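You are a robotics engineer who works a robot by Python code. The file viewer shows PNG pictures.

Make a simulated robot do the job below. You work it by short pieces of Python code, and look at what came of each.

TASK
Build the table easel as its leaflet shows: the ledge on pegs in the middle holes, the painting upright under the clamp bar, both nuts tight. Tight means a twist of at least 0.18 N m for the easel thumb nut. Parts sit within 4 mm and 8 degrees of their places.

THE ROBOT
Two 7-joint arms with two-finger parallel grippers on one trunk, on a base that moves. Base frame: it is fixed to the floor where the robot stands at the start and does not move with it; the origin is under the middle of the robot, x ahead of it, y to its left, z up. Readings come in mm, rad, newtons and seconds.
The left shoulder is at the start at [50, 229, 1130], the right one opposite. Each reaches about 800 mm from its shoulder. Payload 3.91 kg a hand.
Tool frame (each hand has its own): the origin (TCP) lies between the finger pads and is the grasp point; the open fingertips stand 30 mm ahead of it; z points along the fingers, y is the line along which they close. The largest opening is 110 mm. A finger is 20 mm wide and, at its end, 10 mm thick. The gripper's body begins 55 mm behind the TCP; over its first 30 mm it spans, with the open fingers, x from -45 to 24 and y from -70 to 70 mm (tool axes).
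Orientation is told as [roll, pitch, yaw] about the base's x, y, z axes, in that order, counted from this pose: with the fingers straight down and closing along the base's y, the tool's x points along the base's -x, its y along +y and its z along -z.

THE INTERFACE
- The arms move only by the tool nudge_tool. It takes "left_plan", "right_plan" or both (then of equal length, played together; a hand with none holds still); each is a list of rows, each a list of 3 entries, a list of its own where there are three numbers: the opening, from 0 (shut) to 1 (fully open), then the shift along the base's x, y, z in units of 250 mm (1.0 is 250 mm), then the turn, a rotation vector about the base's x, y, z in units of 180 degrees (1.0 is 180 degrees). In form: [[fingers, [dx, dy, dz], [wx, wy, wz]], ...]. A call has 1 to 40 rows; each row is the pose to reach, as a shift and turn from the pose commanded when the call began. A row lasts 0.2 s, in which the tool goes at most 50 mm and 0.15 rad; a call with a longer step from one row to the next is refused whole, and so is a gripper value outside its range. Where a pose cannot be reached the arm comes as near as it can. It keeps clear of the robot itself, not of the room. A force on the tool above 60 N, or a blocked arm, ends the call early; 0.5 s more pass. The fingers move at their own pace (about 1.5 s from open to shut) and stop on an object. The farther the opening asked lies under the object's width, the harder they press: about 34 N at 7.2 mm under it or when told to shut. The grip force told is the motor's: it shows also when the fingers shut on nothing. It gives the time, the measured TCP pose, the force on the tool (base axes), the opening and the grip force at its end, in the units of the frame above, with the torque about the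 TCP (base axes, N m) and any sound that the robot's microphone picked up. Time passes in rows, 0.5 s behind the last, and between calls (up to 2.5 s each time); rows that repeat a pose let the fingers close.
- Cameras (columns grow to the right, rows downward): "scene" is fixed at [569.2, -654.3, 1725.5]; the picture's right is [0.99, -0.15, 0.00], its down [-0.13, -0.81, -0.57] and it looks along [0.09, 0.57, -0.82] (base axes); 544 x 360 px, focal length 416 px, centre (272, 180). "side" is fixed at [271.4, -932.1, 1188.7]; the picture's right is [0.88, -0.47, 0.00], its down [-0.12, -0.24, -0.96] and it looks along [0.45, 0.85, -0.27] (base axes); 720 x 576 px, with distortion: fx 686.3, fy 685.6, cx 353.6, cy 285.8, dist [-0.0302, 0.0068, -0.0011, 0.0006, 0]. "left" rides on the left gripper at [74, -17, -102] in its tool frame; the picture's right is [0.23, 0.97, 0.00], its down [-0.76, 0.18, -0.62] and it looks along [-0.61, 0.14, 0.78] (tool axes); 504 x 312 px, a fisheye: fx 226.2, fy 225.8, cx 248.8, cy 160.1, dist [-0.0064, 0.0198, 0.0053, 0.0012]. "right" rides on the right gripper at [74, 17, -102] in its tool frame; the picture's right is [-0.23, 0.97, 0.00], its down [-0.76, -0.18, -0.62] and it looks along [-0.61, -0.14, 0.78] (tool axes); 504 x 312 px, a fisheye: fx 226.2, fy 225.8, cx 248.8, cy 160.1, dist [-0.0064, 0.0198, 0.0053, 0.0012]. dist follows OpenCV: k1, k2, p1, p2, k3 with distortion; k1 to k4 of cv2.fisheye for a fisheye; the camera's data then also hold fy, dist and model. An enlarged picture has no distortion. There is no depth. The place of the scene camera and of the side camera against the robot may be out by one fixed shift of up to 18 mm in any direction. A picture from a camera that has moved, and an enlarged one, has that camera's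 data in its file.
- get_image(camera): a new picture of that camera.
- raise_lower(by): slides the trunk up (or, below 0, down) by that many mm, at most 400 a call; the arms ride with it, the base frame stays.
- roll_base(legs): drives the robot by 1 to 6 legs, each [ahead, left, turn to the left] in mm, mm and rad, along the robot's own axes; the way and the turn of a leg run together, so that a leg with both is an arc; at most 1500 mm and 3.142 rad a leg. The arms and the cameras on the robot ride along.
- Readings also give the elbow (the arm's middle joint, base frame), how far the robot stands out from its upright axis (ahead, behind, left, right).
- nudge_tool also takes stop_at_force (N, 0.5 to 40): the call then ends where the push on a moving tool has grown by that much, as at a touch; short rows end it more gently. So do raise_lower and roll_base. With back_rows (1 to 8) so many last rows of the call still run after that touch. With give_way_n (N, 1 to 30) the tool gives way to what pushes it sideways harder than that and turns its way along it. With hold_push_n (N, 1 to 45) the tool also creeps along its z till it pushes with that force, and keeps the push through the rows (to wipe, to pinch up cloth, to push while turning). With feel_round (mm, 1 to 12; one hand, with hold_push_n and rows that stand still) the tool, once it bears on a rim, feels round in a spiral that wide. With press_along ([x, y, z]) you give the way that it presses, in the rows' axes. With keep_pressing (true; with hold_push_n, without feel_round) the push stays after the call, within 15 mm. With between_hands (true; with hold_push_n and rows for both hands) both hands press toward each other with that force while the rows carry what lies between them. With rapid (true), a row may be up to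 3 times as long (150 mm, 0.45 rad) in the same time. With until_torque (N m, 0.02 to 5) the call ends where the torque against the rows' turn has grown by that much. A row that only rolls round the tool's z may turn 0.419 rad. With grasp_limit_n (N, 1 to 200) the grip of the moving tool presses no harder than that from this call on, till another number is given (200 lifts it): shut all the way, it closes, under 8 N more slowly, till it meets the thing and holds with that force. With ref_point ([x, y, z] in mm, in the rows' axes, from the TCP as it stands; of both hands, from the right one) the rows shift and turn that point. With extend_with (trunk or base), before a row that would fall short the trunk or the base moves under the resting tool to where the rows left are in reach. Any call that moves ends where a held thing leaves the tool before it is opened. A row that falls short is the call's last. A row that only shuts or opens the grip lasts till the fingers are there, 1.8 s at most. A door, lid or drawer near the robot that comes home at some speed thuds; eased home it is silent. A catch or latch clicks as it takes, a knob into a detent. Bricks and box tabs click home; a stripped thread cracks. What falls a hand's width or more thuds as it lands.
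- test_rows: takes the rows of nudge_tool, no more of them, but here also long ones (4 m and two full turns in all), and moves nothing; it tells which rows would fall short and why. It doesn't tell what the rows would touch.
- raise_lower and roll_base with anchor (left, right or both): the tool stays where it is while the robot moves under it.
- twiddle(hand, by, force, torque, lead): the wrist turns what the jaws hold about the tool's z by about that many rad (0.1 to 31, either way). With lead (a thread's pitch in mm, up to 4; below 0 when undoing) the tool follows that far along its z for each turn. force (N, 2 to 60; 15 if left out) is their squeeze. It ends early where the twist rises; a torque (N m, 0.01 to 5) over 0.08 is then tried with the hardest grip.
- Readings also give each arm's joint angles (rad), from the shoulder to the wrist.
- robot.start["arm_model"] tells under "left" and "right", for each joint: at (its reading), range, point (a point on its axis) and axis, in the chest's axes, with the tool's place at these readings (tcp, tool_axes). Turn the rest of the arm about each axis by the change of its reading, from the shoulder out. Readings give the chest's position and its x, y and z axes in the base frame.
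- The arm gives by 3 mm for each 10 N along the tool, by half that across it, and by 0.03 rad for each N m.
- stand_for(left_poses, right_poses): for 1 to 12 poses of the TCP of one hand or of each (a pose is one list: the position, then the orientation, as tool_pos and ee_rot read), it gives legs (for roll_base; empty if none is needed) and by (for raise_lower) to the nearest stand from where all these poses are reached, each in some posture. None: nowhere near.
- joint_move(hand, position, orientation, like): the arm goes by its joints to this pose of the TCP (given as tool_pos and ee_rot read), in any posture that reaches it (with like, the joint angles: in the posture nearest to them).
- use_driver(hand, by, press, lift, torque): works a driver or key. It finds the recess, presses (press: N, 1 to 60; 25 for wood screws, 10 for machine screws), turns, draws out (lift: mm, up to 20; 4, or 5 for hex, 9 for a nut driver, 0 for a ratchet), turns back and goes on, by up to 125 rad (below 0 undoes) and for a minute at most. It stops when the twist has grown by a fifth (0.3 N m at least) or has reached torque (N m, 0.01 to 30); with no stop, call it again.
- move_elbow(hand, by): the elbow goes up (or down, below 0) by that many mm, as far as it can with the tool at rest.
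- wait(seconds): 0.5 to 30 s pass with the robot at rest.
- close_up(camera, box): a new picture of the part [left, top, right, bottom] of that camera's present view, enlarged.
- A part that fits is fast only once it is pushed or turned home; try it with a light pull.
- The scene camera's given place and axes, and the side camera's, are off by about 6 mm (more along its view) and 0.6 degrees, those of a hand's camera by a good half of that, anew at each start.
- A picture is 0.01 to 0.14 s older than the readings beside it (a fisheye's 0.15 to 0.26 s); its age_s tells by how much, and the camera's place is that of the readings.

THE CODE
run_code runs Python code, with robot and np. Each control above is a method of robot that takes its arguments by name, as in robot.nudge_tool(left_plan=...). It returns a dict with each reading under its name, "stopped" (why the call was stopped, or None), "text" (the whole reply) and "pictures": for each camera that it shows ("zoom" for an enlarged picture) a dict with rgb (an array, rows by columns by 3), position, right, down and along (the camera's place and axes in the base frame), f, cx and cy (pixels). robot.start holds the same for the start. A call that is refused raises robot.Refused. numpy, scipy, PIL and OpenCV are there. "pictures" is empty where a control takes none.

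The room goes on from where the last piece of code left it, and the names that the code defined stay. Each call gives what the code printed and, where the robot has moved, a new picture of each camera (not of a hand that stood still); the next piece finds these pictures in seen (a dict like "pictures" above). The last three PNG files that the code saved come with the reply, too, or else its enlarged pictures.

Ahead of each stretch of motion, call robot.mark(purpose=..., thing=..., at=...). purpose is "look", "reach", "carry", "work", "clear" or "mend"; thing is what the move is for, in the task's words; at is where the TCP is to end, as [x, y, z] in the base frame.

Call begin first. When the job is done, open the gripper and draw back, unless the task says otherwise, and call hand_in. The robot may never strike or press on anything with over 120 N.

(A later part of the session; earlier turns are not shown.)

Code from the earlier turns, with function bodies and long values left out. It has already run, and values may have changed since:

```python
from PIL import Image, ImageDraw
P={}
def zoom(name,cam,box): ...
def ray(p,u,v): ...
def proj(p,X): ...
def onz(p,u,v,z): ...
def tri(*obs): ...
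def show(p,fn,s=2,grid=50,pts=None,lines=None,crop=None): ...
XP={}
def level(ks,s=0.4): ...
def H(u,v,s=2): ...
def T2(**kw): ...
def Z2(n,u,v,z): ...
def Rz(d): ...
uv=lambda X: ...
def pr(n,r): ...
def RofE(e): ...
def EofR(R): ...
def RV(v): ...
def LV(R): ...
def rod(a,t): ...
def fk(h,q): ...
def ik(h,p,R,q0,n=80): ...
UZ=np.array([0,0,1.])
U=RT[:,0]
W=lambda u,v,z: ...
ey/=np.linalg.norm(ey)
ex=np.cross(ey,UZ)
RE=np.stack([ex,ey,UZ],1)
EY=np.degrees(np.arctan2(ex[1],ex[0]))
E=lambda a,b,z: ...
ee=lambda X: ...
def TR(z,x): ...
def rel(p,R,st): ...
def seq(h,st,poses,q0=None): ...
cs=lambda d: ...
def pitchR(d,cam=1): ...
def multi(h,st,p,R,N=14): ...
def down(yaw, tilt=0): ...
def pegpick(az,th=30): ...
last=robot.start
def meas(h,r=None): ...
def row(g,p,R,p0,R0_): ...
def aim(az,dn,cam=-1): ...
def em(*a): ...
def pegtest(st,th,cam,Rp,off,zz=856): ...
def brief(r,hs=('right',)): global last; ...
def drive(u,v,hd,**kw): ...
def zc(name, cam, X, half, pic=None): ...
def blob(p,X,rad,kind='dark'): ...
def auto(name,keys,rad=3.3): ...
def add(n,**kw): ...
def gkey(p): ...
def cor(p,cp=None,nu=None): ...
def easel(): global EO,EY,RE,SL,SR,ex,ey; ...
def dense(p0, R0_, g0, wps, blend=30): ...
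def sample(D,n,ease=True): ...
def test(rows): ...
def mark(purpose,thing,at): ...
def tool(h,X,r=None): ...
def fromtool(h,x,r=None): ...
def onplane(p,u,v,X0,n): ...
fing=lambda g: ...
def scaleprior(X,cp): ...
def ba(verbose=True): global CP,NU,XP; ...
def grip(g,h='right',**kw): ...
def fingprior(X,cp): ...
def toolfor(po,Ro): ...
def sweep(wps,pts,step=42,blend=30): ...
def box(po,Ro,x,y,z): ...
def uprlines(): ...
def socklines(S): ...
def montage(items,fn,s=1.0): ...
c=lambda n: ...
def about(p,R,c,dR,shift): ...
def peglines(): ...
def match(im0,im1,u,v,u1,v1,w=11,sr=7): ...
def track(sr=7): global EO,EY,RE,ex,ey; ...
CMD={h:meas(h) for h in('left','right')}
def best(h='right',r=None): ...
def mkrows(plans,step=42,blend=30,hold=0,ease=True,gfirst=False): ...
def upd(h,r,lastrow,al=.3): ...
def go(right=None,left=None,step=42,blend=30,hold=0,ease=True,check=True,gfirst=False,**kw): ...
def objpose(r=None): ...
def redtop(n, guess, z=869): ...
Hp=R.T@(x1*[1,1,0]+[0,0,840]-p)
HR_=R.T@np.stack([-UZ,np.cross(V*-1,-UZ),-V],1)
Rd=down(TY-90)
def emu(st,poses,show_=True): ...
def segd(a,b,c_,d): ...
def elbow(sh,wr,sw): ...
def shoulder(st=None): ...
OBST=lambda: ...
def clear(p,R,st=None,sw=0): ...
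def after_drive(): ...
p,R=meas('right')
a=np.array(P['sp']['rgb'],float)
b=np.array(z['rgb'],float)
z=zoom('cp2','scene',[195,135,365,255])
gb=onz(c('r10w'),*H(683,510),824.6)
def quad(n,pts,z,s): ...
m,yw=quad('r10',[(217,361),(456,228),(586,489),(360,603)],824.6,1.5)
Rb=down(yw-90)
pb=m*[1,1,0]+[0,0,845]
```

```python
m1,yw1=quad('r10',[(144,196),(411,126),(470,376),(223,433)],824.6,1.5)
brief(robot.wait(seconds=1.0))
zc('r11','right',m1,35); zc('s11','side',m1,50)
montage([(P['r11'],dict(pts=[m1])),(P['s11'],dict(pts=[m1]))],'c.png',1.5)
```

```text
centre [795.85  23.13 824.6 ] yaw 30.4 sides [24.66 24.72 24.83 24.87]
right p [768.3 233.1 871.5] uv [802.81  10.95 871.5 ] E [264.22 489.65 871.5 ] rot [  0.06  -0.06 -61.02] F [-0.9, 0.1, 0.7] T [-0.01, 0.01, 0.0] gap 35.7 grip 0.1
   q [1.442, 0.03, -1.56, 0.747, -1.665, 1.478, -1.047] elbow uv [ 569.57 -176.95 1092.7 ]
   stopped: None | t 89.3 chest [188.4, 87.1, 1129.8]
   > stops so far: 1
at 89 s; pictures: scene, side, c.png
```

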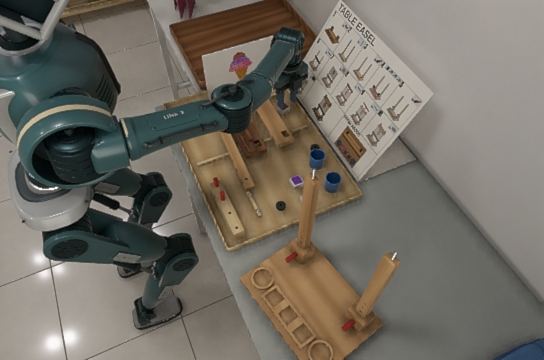

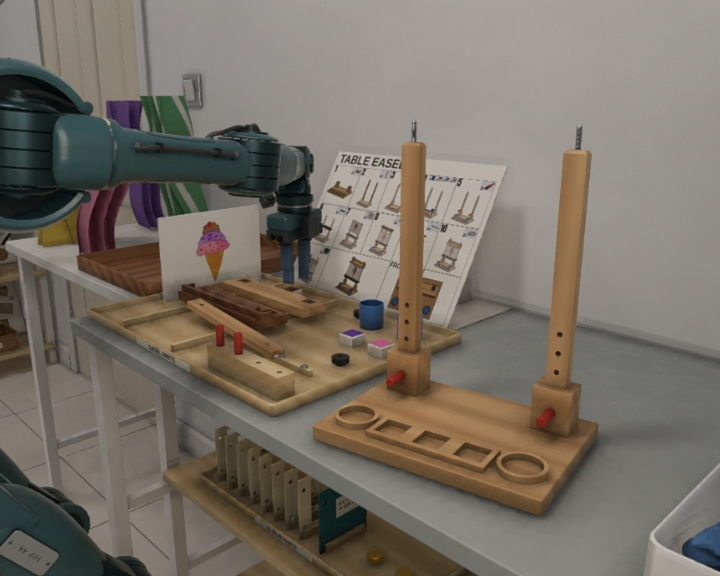

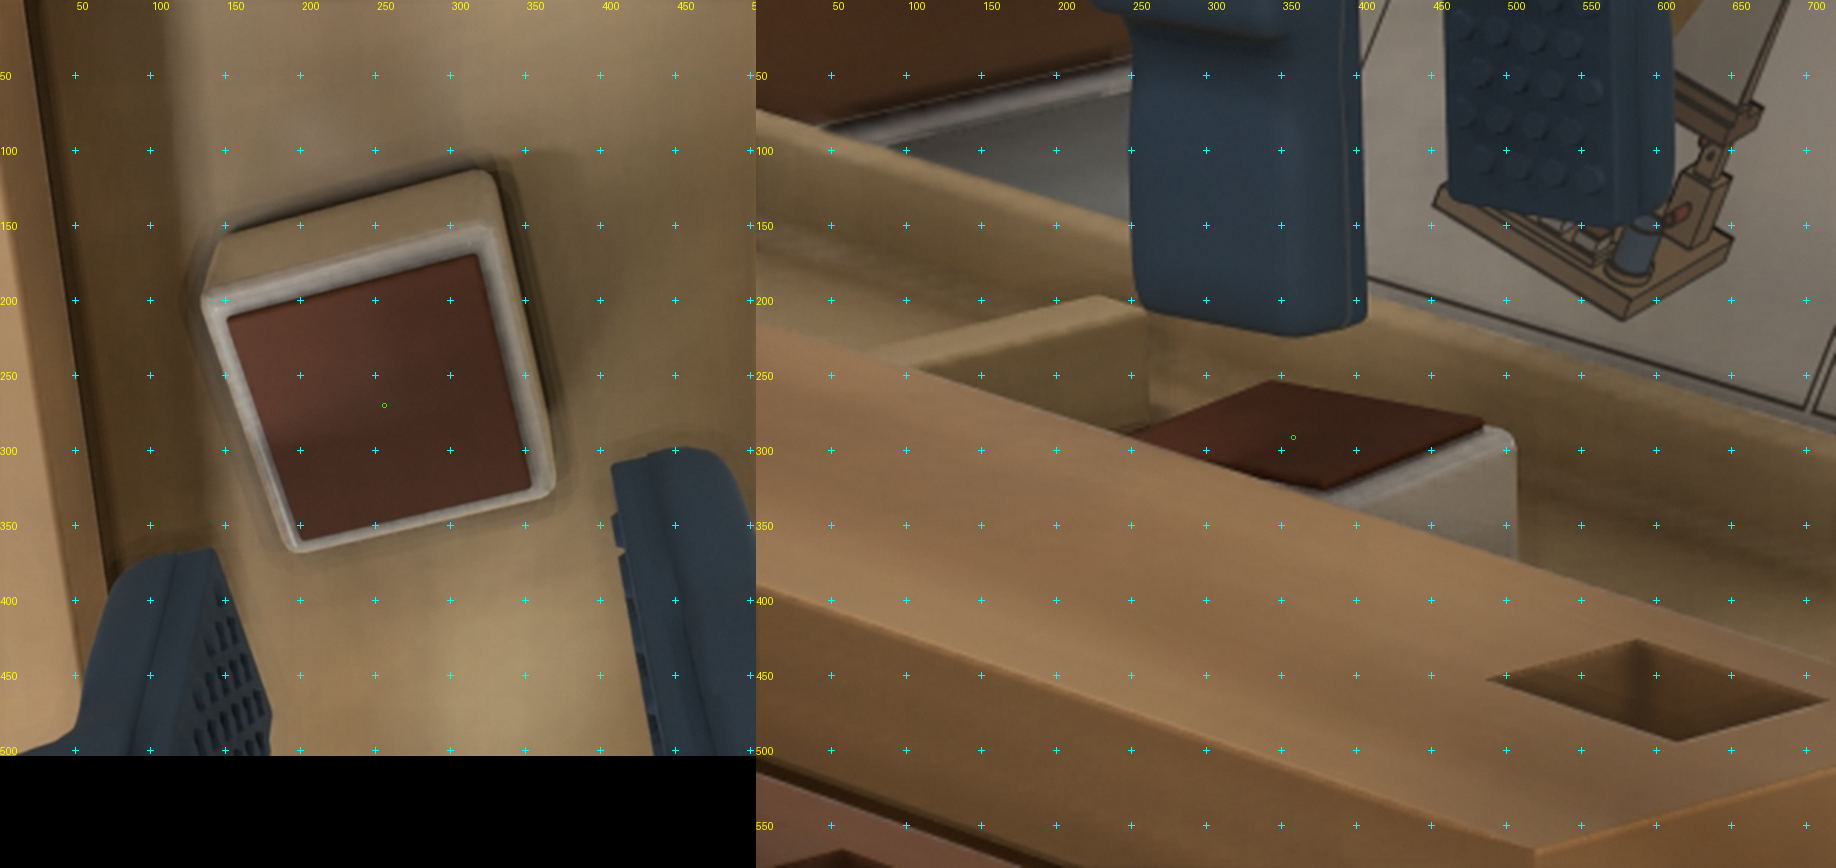

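```python
m,yw=quad('r11',[(226,319),(476,253),(531,486),(302,540)],824.6,1.5)
Rb=down(yw-180); pb=m*[1,1,0]+[0,0,845]
mark('mend','brown paint pan',pb)
r=go(right=[(pb+[0,0,24],Rb,.35)],step=42,blend=0,hold=2)
zc('r10','right',m,35); show(c('r10'),'c.png',1.5,pts=[m])
```

```text
centre [795.76  23.18 824.6 ] yaw 30.6 sides [24.67 24.78 24.75 24.69]
16 rows
right p [757.9 242.5 869.4] uv [795.42  22.86 869.4 ] E [259.37 502.81 869.4 ] rot [   0.06    0.06 -149.31] F [0.0, 0.7, 0.2] T [-0.01, 0.0, 0.0] gap 37.6 grip 0.1
   q [1.428, 0.014, -1.539, 0.759, -1.691, 1.487, 0.522] elbow uv [ 567.02 -174.24 1088.9 ]
   stopped: None | t 92.6 chest [188.4, 87.0, 1129.8]
   > right joints allow a turn about the tool's z of: [2.443, -3.491]
   > stops so far: 1
   meas-cmd (E axes) [-0.21 -0.35  0.19] [-0.02 -0.05  0.08]
at 93 s; pictures: scene, right, side, c.png
```

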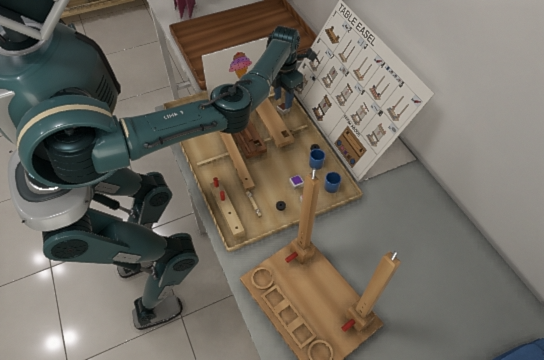

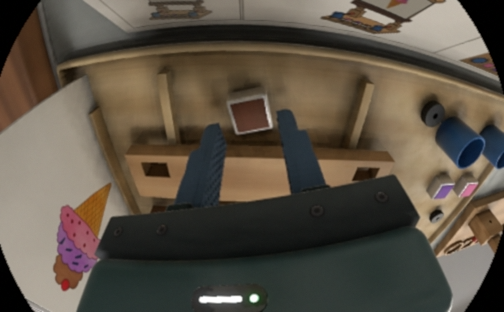

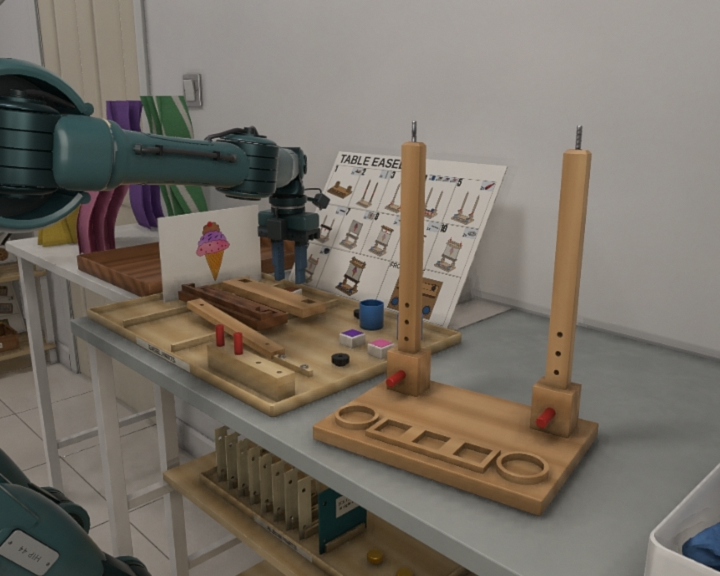

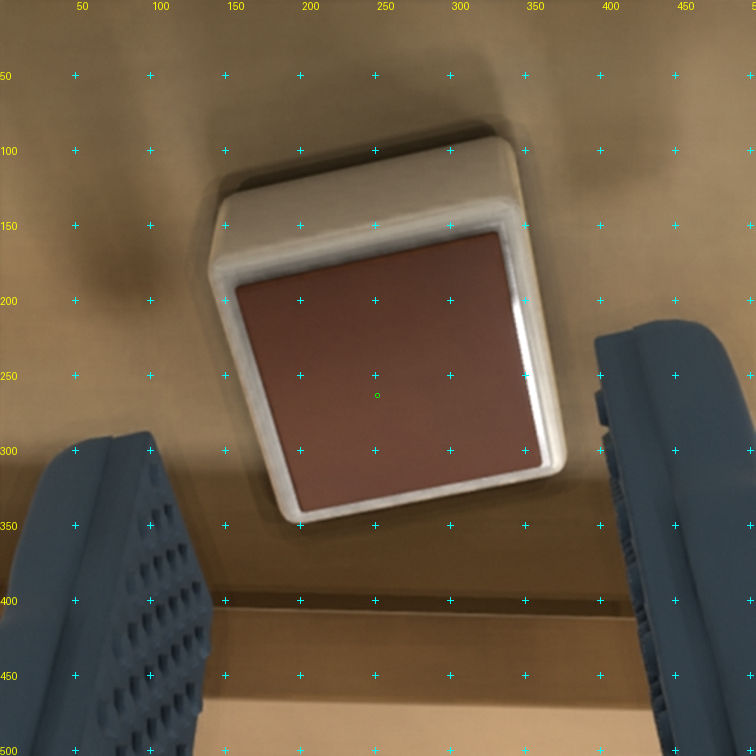

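```python
m,yw=quad('r10',[(236,287),(497,232),(542,464),(300,512)],824.6,1.5)
def vis(X):
    # a point seen by the hand camera, moved into the frame of my commands
    return X+best()[0]-meas('right')[0]
pb=vis(m)*[1,1,0]+[0,0,845.3]; Rb=down(yw-180)
mark('reach','brown paint pan',pb)
go(right=[(pb+[0,0,14],Rb),(pb,Rb)],step=10,blend=4)
grip(0,grasp_limit_n=14)
zc('r10','right',m,35); show(c('r10'),'c.png',1.5,pts=[m])
```

```text
centre [797.61  21.62 824.6 ] yaw 30.2 sides [25.03 24.7  24.83 25.02]
4 rows
right p [759.9 240.7 845.9] uv [796.84  20.58 845.9 ] E [260.31 500.28 845.9 ] rot [  -0.06    0.   -149.77] F [1.1, -0.6, 1.2] T [0.0, 0.03, 0.01] gap 37.6 grip 0.1
   q [1.389, -0.007, -1.553, 0.705, -1.703, 1.447, 0.501] elbow uv [ 566.35 -164.68 1076.4 ]
   stopped: None | t 93.7 chest [188.5, 87.1, 1129.8]
   > right joints allow a turn about the tool's z of: [2.443, -3.491]
   > stops so far: 1
   meas-cmd (E axes) [-0.83 -0.42 -0.47] [0.02 0.07 0.01]
right p [758.8 242.6 845.3] uv [796.31  22.71 845.3 ] E [260.21 502.48 845.3 ] rot [  -0.06    0.   -149.77] F [0.0, -0.2, 0.6] T [0.02, -0.04, 0.01] gap 29.2 grip 11.6
   q [1.389, -0.005, -1.553, 0.712, -1.703, 1.447, 0.504] elbow uv [ 566.35 -164.68 1076.4 ]
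   stopped: None | t 94.7 chest [188.4, 87.1, 1129.8]
   > right joints allow a turn about the tool's z of: [2.443, -3.491]
   > stops so far: 1
at 95 s; pictures: scene, right, side, c.png
```

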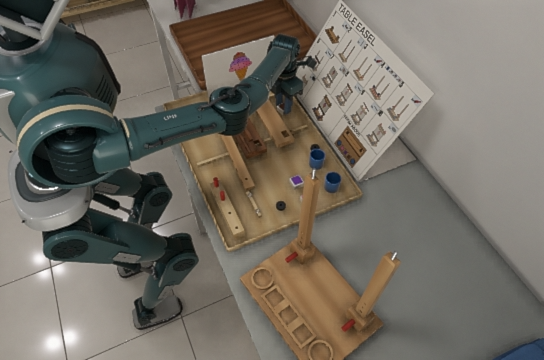

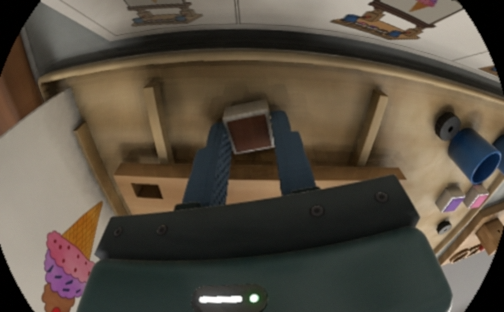

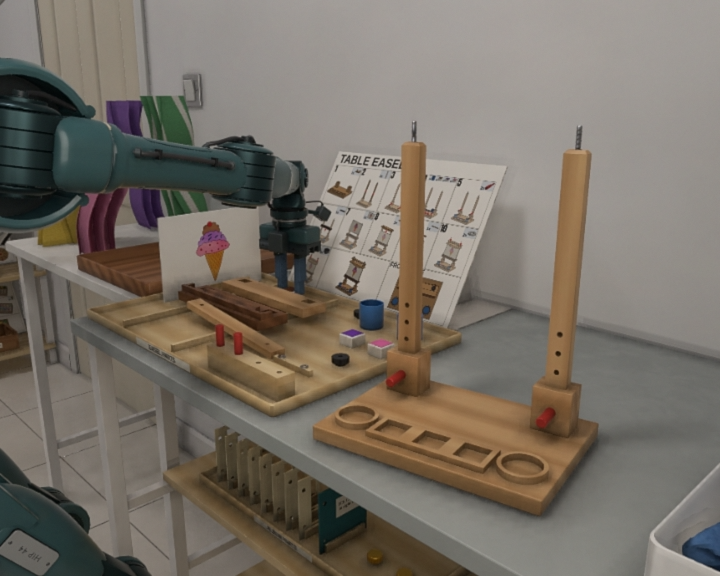

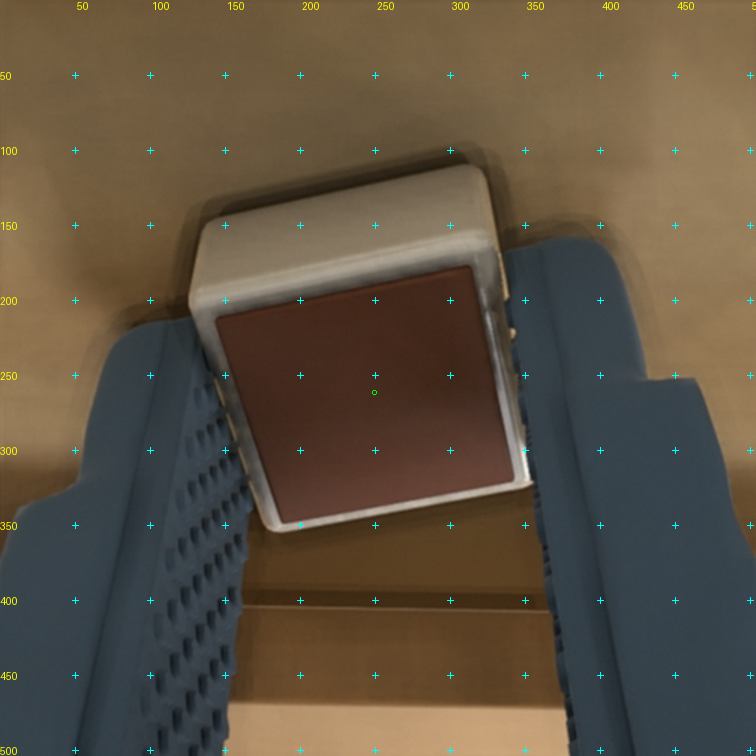

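```python
def inhand_pan(n,pts,s):
    global Hp,HR_
    m,yw=quad(n,pts,824.6,s); p,R=meas('right')
    Hp=R.T@(m*[1,1,0]+[0,0,806]-p); Hp[2]=best()[0][2]-806; HR_=R.T@Rz(yw); print('in hand',Hp)
inhand_pan('r10',[(215,318),(470,265),(513,482),(282,524)],1.5)
Hp[1]=0
pt,Rt=toolfor(E(-114.75,-48.1,831),RE); p0,Rg=CMD['right']
wps=[(p0+[0,0,55],Rg),(W(600,-150,940),Rt),(E(-145,200,940),Rt),(E(-140,20,925),Rt),(pt+[0,0,22],Rt),(pt,Rt)]
print([clear(w[0],w[1]) for w in wps])
mark('carry','brown paint pan',pt-[0,0,13])
r=go(right=wps,blend=50,hold=3)
def panlines():
    po,Ro=objpose(); return box(po,Ro,(-14.8,14.8),(-14.8,14.8),(2,16))
def pocket(b): return [[E(-114.75+i*15.75,b+j*15.75,826) for i,j in[(1,1),(1,-1),(-1,-1),(-1,1),(1,1)]]]
if r:
    po,Ro=objpose(); print(ee(po),np.degrees(LV(RE.T@Ro)))
    zc('s12','side',po,40); zc('r12','right',po,40)
    show(c('s12'),'a.png',1.5,lines=panlines()+pocket(-48.1)); show(c('r12'),'b.png',1.5,lines=panlines()+pocket(-48.1))
```

```text
centre [796.35  22.02 824.6 ] yaw 30.0 sides [24.99 24.61 25.11 24.57]
in hand [-0.13  0.72 38.65]
[(185, 580), (76, 342), (127, 254), (107, 411), (72, 486), (72, 489)]
25 rows
right p [ 680.5 -420.3  870.3] uv [ 537.29 -592.49  870.3 ] E [-116.89  -48.3   870.3 ] rot [   0.06    0.06 -151.89] F [0.1, -0.4, -0.9] T [0.03, 0.03, -0.04] gap 29.2 grip 11.3
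   q [1.307, 1.674, -1.569, 1.429, -1.506, 1.314, -0.433] elbow uv [ 259.44 -507.94 1133.  ]
   stopped: None | t 99.8 chest [188.5, 87.0, 1129.9]
   > right joints allow a turn about the tool's z of: [3.316, -2.443]
   > stops so far: 1
   meas-cmd (E axes) [-1.61  0.04 -0.05] [-0.12 -0.1   0.16]
[-116.29  -48.15  830.95] [-0.12 -0.1   0.16]
at 100 s; pictures: scene, right, side, a.png, b.png
```

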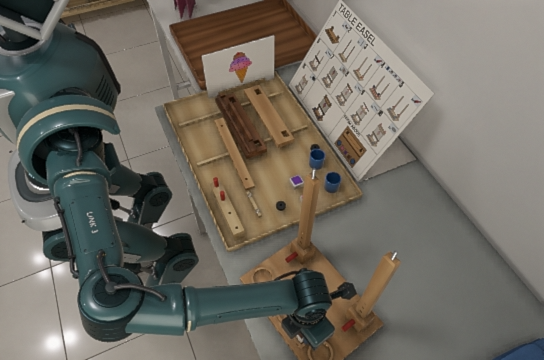

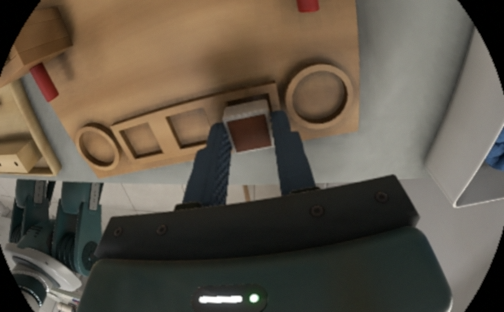

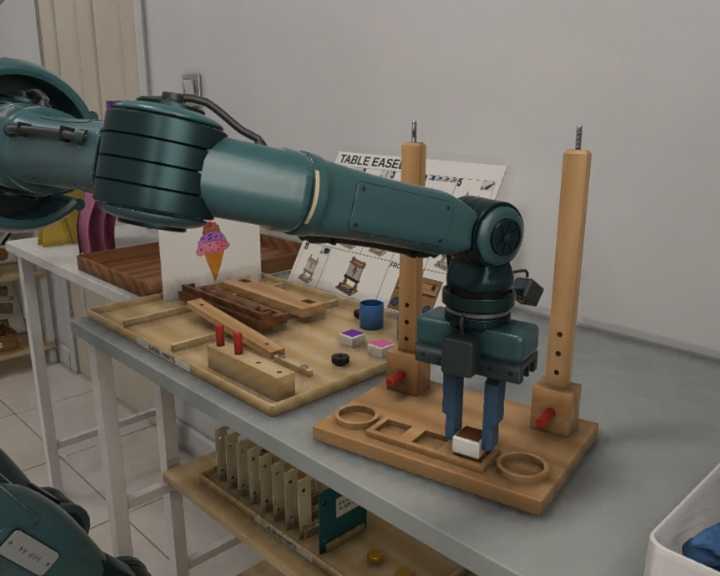

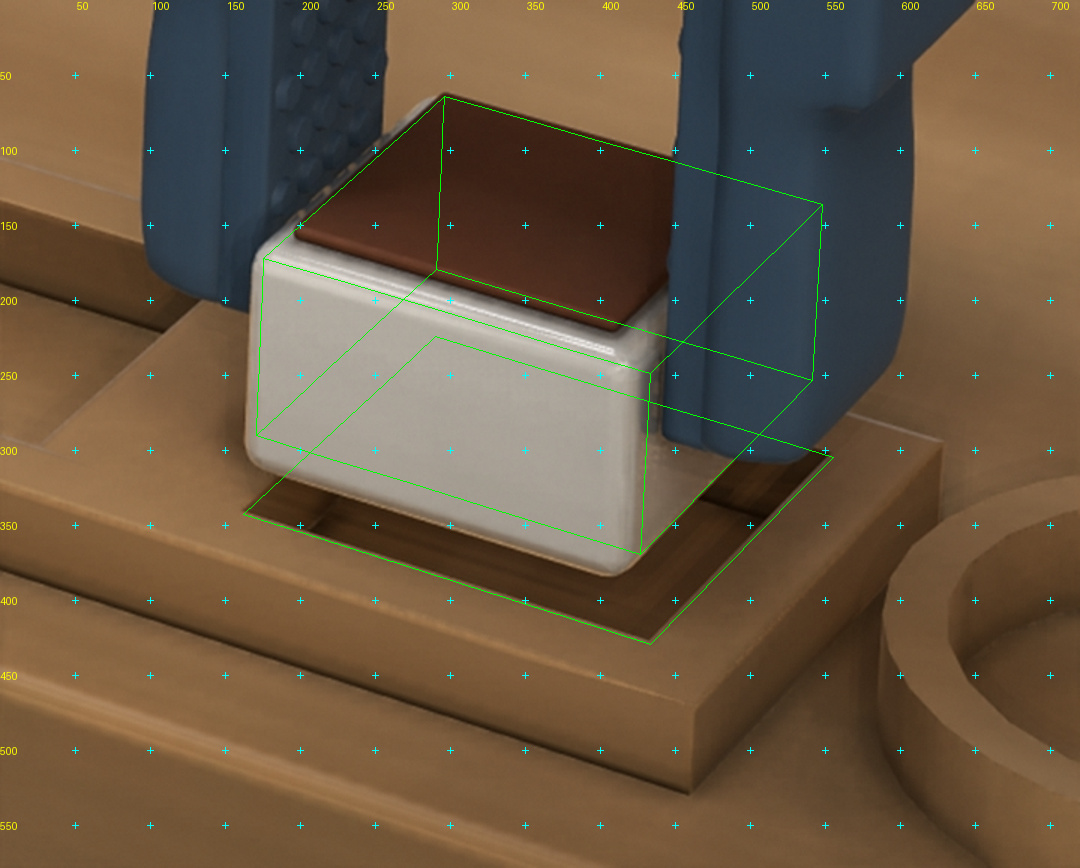

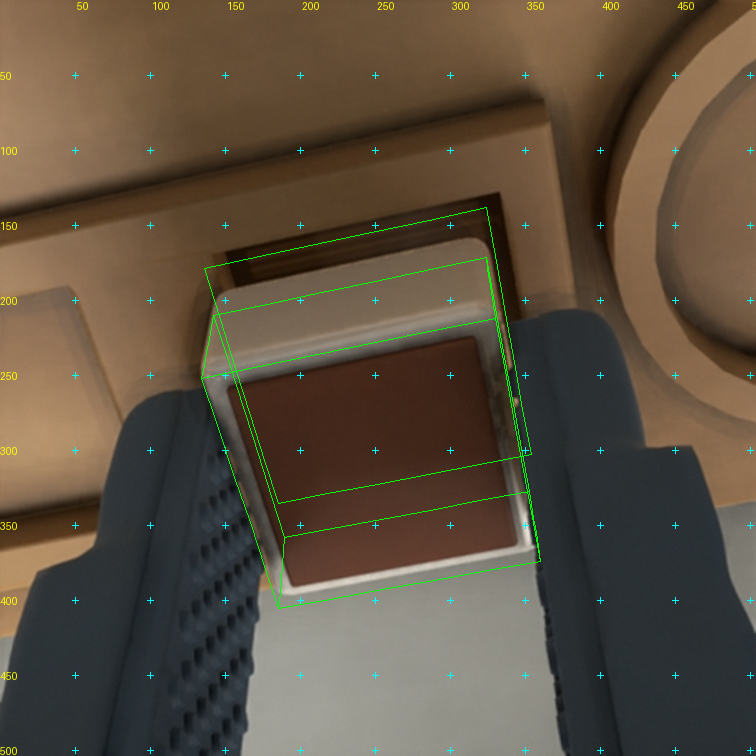

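```python
print(ee(onz(c('r12'),*H(500,192,1.5),826)))
p,R=CMD['right']; s=ex*2.8-ey*.3
r=go(right=[(p+s-UZ*2.5,R),(p+s-UZ*12.6,R)],step=3,blend=0,ease=False,stop_at_force=4)
zc('s12','side',po,40); show(c('s12'),'a.png',1.2,lines=pocket(-48.1))
```

```text
[-97.6  -65.53 826.  ]
5 rows
right p [ 685.  -418.   866.8] uv [ 542.26 -591.53  866.8 ] E [-111.84  -48.35  866.8 ] rot [   0.06    0.06 -151.89] F [0.1, 0.2, 0.7] T [0.01, -0.01, 0.05] gap 29.2 grip 11.3
   q [1.3, 1.662, -1.571, 1.417, -1.504, 1.306, -0.433] elbow uv [ 261.15 -505.63 1130.7 ]
   stopped: stopped in row 4 (right hand): the force on the tool changed by as much as was asked; the commanded pose now lies on the row's line, as far along as the tool got | t 101.2 chest [188.4, 87.1, 1129.8]
   > right joints allow a turn about the tool's z of: [3.316, -2.443]
   > stops so far: 1
   > stopped in row 4 (right hand): the force on the tool changed by as much as was asked; the commanded pose now lies on the row's line, as far along as the tool got
   meas-cmd (E axes) [-0.01  0.05  9.09] [-0.09 -0.05  0.1 ]
at 101 s; pictures: scene, right, side, a.png
```

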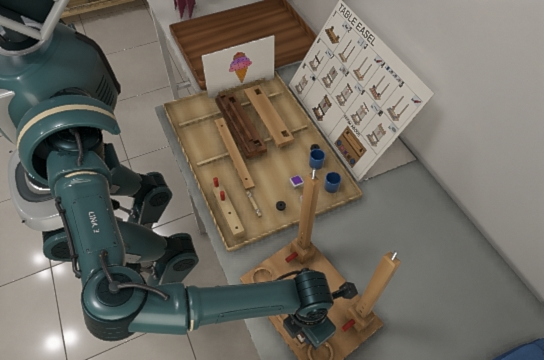

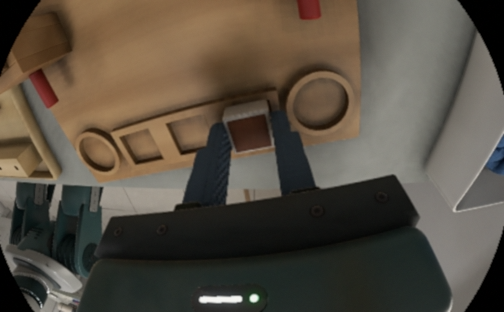

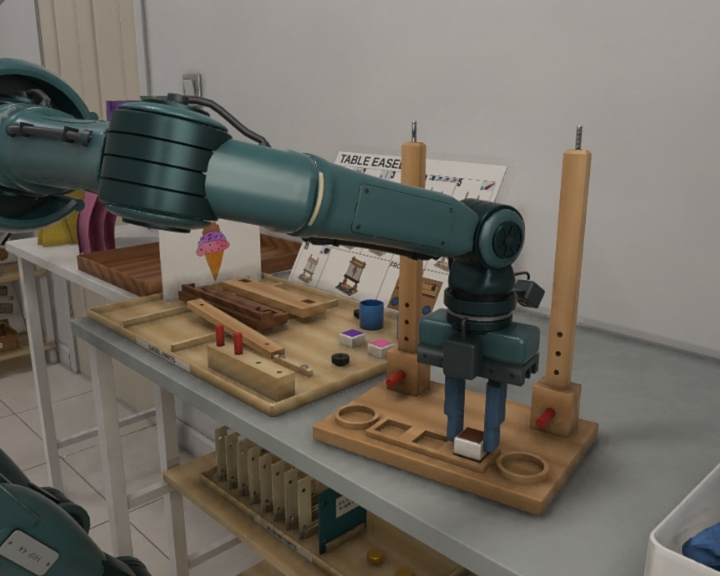

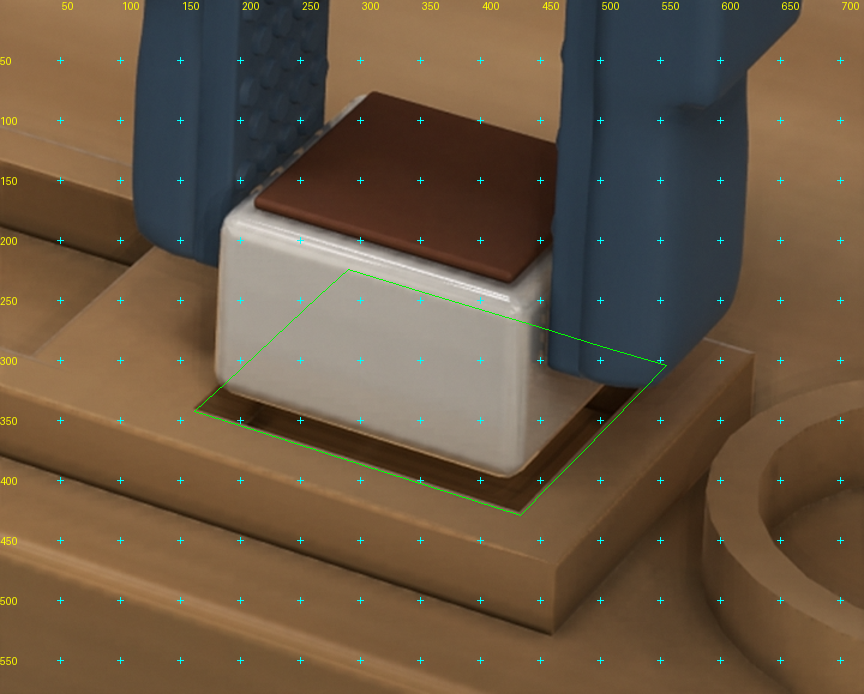

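```python
p,R=CMD['right']; s=-ex*1.7
r=go(right=[(p+s+UZ*.3,R),(p+s-UZ*9.3,R)],step=2,blend=0,ease=False,stop_at_force=4)
zc('s12','side',po,40); show(c('s12'),'a.png',1.2,lines=pocket(-48.1))
```

```text
6 rows
right p [ 682.6 -418.4  866.6] uv [ 539.84 -591.25  866.6 ] E [-114.15  -47.59  866.6 ] rot [   0.06    0.06 -151.89] F [1.0, 0.8, -0.4] T [0.03, 0.0, 0.02] gap 29.2 grip 11.4
   q [1.297, 1.663, -1.569, 1.419, -1.503, 1.306, -0.435] elbow uv [ 259.5  -508.48 1133.1 ]
   stopped: stopped in row 4 (right hand): the force on the tool changed by as much as was asked; the commanded pose now lies on the row's line, as far along as the tool got | t 102.4 chest [188.4, 87.1, 1129.8]
   > right joints allow a turn about the tool's z of: [3.316, -2.443]
   > stops so far: 1
   > stopped in row 4 (right hand): the force on the tool changed by as much as was asked; the commanded pose now lies on the row's line, as far along as the tool got
   meas-cmd (E axes) [0.38 0.67 9.1 ] [0.04 0.02 0.08]
at 102 s; pictures: scene, side, a.png
```

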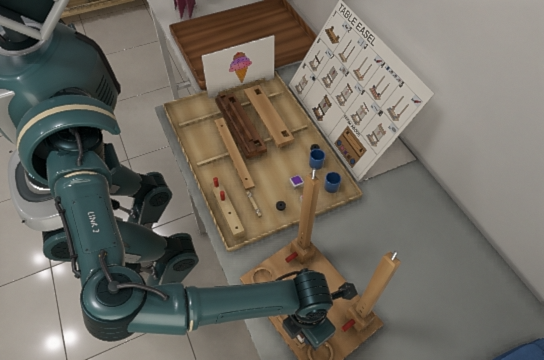

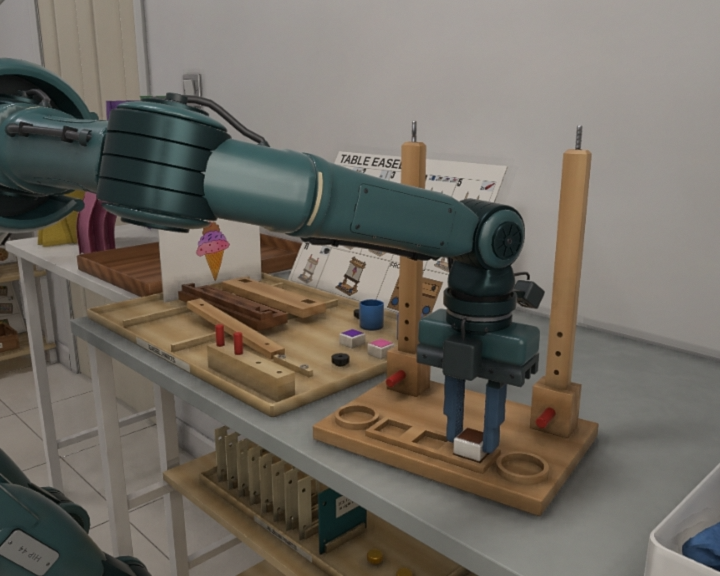

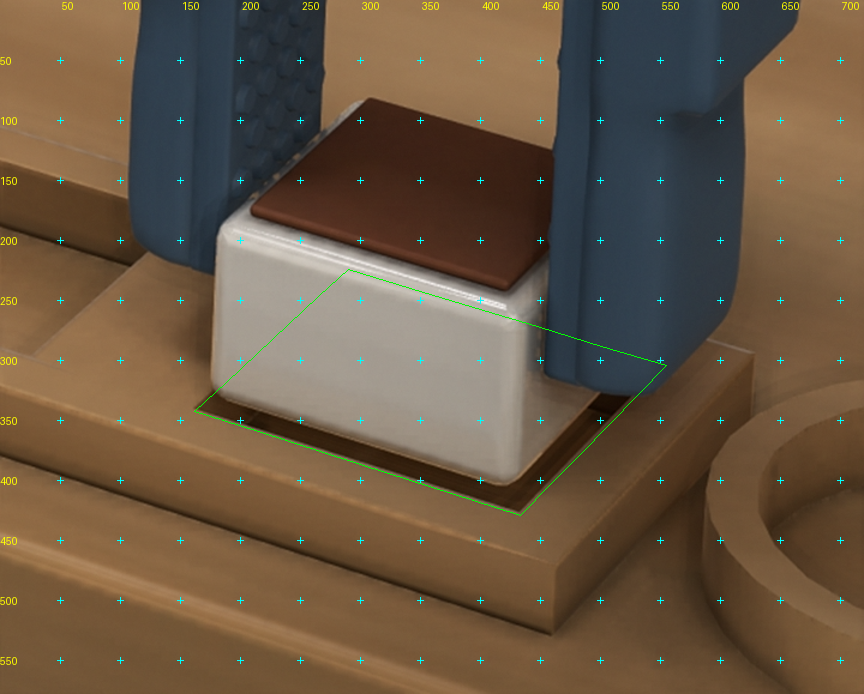

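```python
zc('r12','right',objpose()[0],35); show(c('r12'),'b.png',2,lines=pocket(-48.1))
for z in(844.6,845.6):
    C=np.array([ee(onz(c('s12'),*H(*q,1.2),z)) for q in[(251,207),(509,282),(370,97)]]); print(z,C,'centre',(C[1]+C[2])/2)
```

```text
844.6 [[-125.35  -34.52  844.6 ]
 [-124.89  -59.21  844.6 ]
 [-100.21  -34.19  844.6 ]] centre [-112.55  -46.7   844.6 ]
845.6 [[-127.07  -35.32  845.6 ]
 [-126.61  -59.94  845.6 ]
 [-102.    -34.99  845.6 ]] centre [-114.31  -47.46  845.6 ]
at 102 s; pictures: b.png
```

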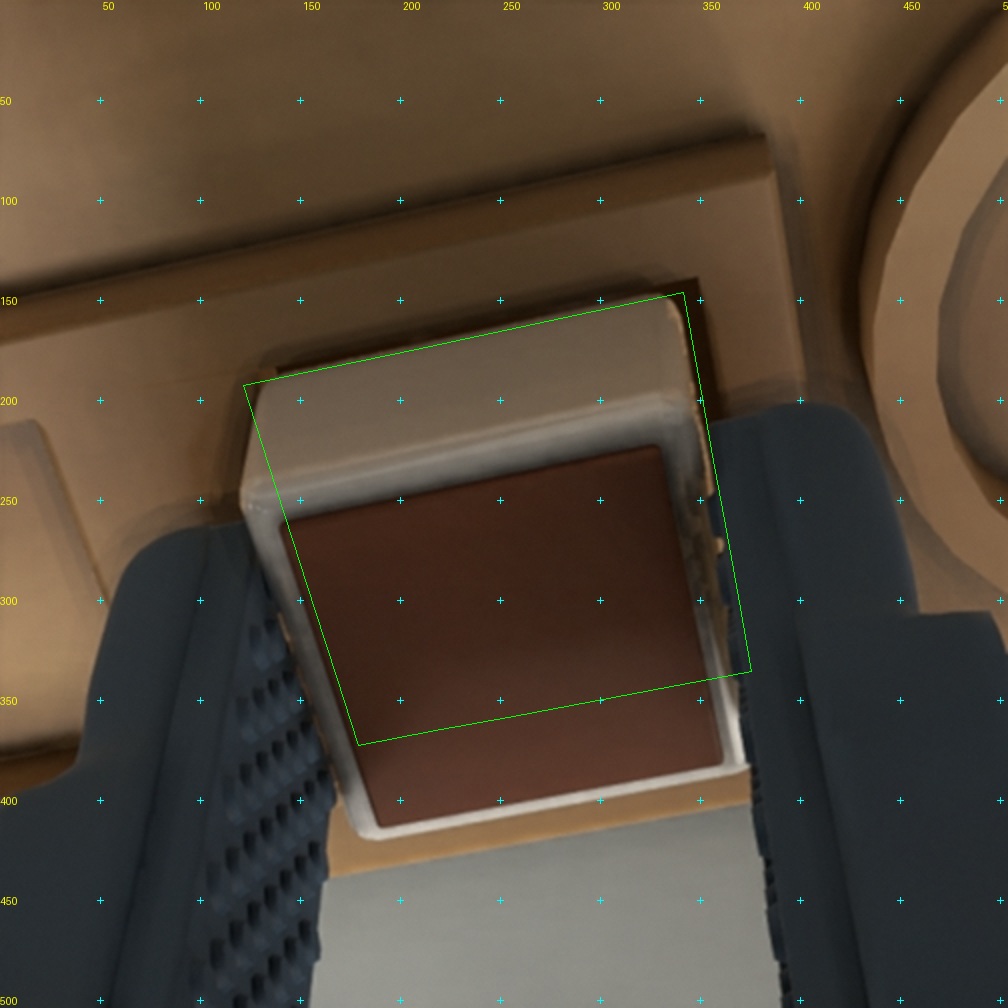

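```python
p,R=CMD['right']; s=-ex*.5-ey*1.1
r=go(right=[(p+s+UZ*.3,R),(p+s-UZ*9.0,R)],step=2,blend=0,ease=False,stop_at_force=4)
zc('s12','side',po,40); show(c('s12'),'a.png',1.2,lines=pocket(-48.1))
```

```text
6 rows
right p [ 683.2 -420.4  865.5] uv [ 539.86 -593.34  865.5 ] E [-114.55  -49.64  865.5 ] rot [   0.06    0.06 -152.01] F [0.0, -0.4, 0.0] T [-0.01, -0.01, 0.02] gap 29.2 grip 11.0
   q [1.293, 1.663, -1.567, 1.417, -1.503, 1.304, -0.436] elbow uv [ 259.5  -508.48 1133.1 ]
   stopped: stopped in row 4 (right hand): the force on the tool changed by as much as was asked; the commanded pose now lies on the row's line, as far along as the tool got | t 103.6 chest [188.4, 87.1, 1129.8]
   > right joints allow a turn about the tool's z of: [3.316, -2.443]
   > stops so far: 1
   > stopped in row 4 (right hand): the force on the tool changed by as much as was asked; the commanded pose now lies on the row's line, as far along as the tool got
   meas-cmd (E axes) [ 0.04 -0.31  8.29] [-0.04  0.01 -0.09]
at 104 s; pictures: scene, side, a.png
```

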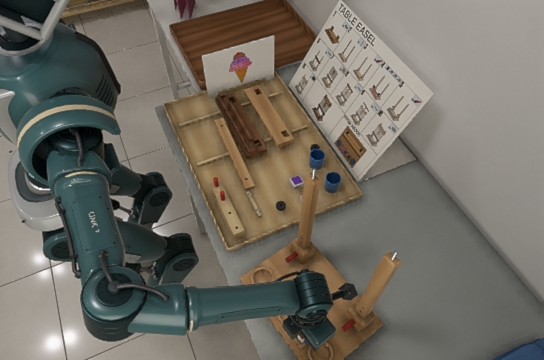

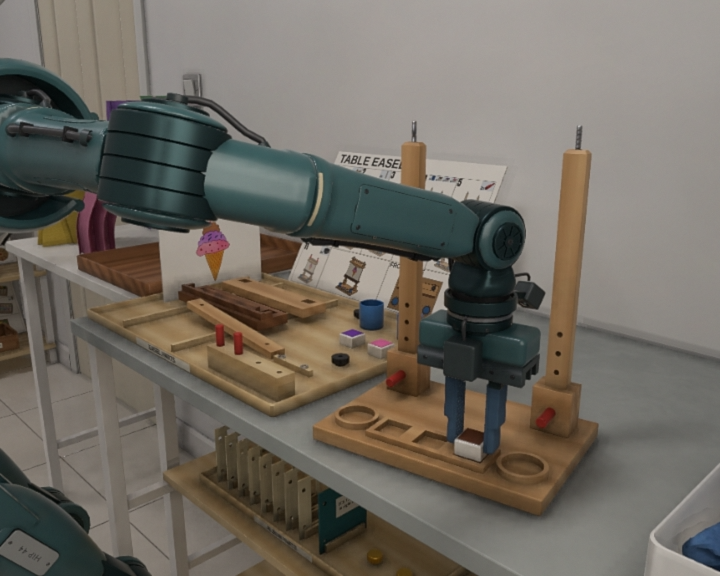

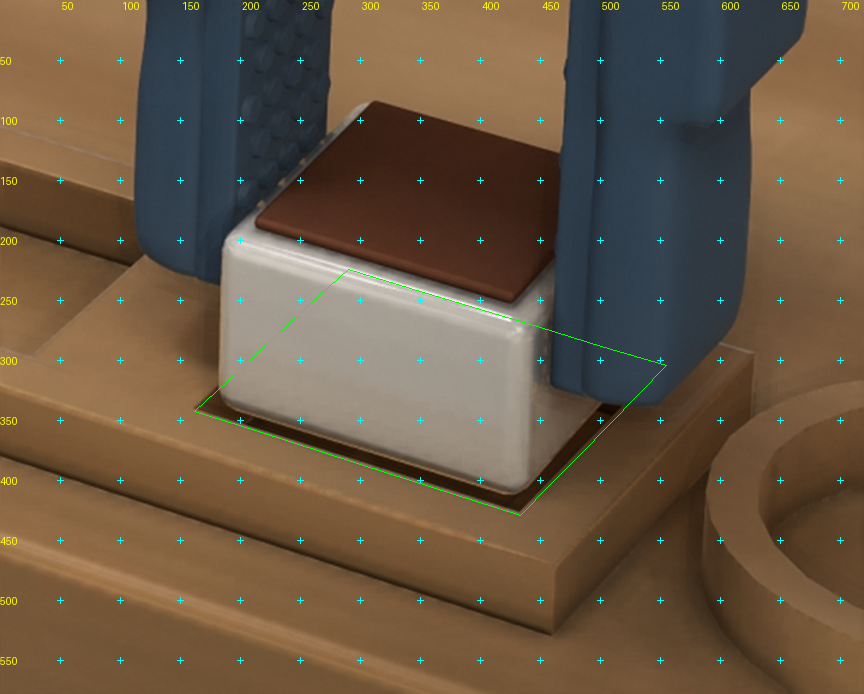

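```python
p,R=CMD['right']; s=-ex*1.3+ey*.2
r=go(right=[(p+s+UZ*.2,R),(p+s-UZ*8.0,R)],step=2,blend=0,ease=False,stop_at_force=4)
zc('s12','side',po,40); show(c('s12'),'a.png',1.2,lines=pocket(-48.1))
```

```text
5 rows
right p [ 681.5 -420.9  859.4] uv [ 538.09 -593.35  859.4 ] E [-116.29  -49.3   859.4 ] rot [   0.06    0.06 -151.89] F [-0.3, -0.5, 3.7] T [-0.04, 0.11, 0.02] gap 29.2 grip 11.1
   q [1.281, 1.66, -1.578, 1.41, -1.496, 1.281, -0.442] elbow uv [ 261.42 -509.76 1133.3 ]
   stopped: None | t 104.8 chest [188.3, 87.2, 1129.9]
   > right joints allow a turn about the tool's z of: [3.316, -2.443]
   > stops so far: 1
   meas-cmd (E axes) [-0.25 -0.4   1.72] [ 0.01 -0.03  0.06]
at 105 s; pictures: scene, right, side, a.png
```

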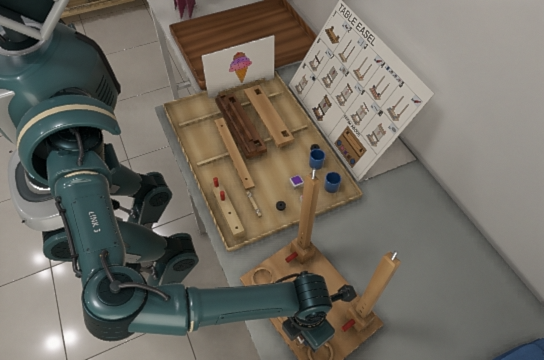

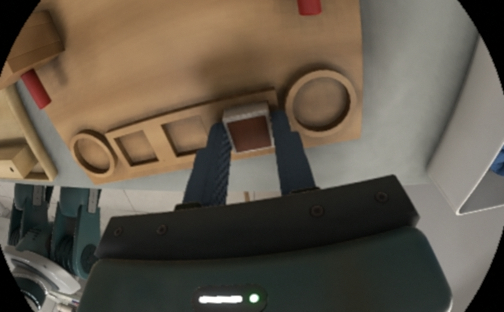

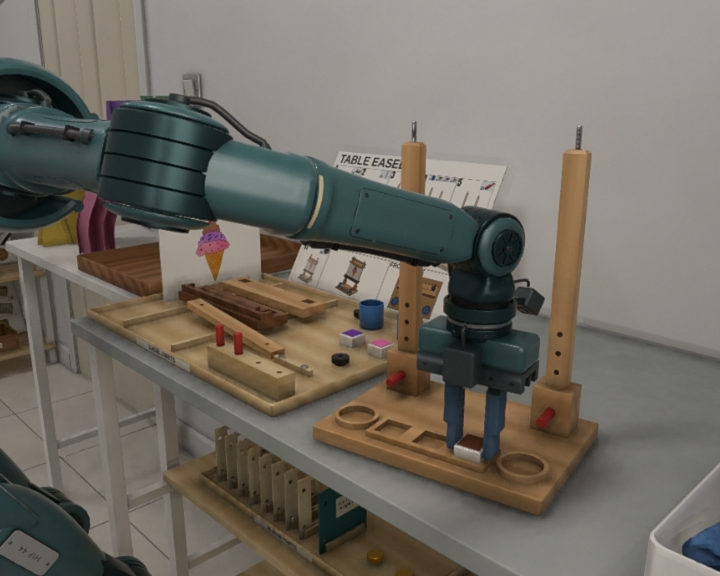

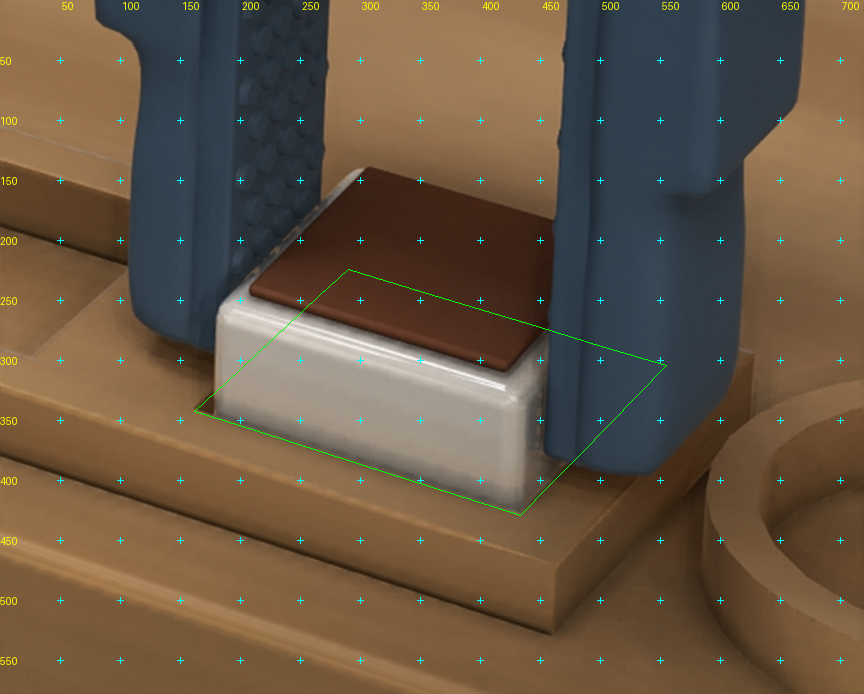

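```python
def upd(h,r,lastrow,al=.15):
    p0,R0_=CMD[h]; p=p0+np.array(lastrow[1])*250; R=RV(np.array(lastrow[2])*np.pi)@R0_; pm,Rm=best(h,r)
    if r['stopped'] or np.linalg.norm(pm-p)>5: al=1
    elif np.linalg.norm(r[h+'_force'])>3: al=0
    CMD[h]=(p+al*(pm-p),RV(al*LV(Rm@R.T))@R); print('   meas-cmd (E axes)',RE.T@(pm-p),np.degrees(RE.T@LV(Rm@R.T)))
p,R=CMD['right']
mark('clear','brown paint pan',p+[0,0,60])
grip(.35)
pp=XP['purple']*[1,1,0]+U*1+[0,0,845]
Rm=down(EY-140)
wps=[(p+[0,0,45],R,.35),(E(-145,40,925),down(EY-165),.35),(E(-140,200,930),down(EY-125),.36),(pp+[0,0,70]-U*30,Rd,.36),(pp+[0,0,24],Rd,.36)]
print([clear(w[0],w[1]) for w in wps])
mark('reach','purple paint pan',pp)
r=go(right=wps,blend=40,hold=3)
if r:
    zc('r13','right',XP['purple'],35); zc('s13','side',E(-115,-48,830),40)
    show(c('r13'),'b.png',1.5,pts=[XP['purple']]); show(c('s13'),'a.png',1,lines=pocket(-48.1))
```

```text
right p [ 682.1 -420.3  859.9] uv [ 538.83 -592.94  859.9 ] E [-115.48  -49.05  859.9 ] rot [   0.06   -0.06 -151.89] F [0.4, -0.3, 1.1] T [-0.01, 0.0, -0.03] gap 38.4 grip 0.1
   q [1.278, 1.658, -1.58, 1.41, -1.496, 1.278, -0.44] elbow uv [ 264.18 -508.48 1134.2 ]
   stopped: None | t 105.4 chest [188.4, 87.1, 1129.9]
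   > right joints allow a turn about the tool's z of: [3.316, -2.443]
   > stops so far: 1
[(73, 485), (103, 391), (123, 258), (53, 420), (47, 454)]
20 rows
right p [748.  -29.9 870. ] uv [ 710.39 -236.11  870.  ] E [124.14 266.14 870.  ] rot [ -0.4   0.  -74.2] F [0.2, -0.1, -0.2] T [0.0, -0.01, 0.03] gap 38.5 grip 0.1
   q [1.353, 0.89, -1.477, 1.587, -1.703, 1.503, -0.841] elbow uv [ 472.93 -422.38 1085.7 ]
   stopped: None | t 109.5 chest [188.8, 86.1, 1128.6]
   > right joints allow a turn about the tool's z of: [3.84, -2.094]
   > stops so far: 1
   meas-cmd (E axes) [ 1.54 -0.16  1.06] [ 0.1   0.42 -0.33]
at 110 s; pictures: scene, right, side, b.png, a.png
```

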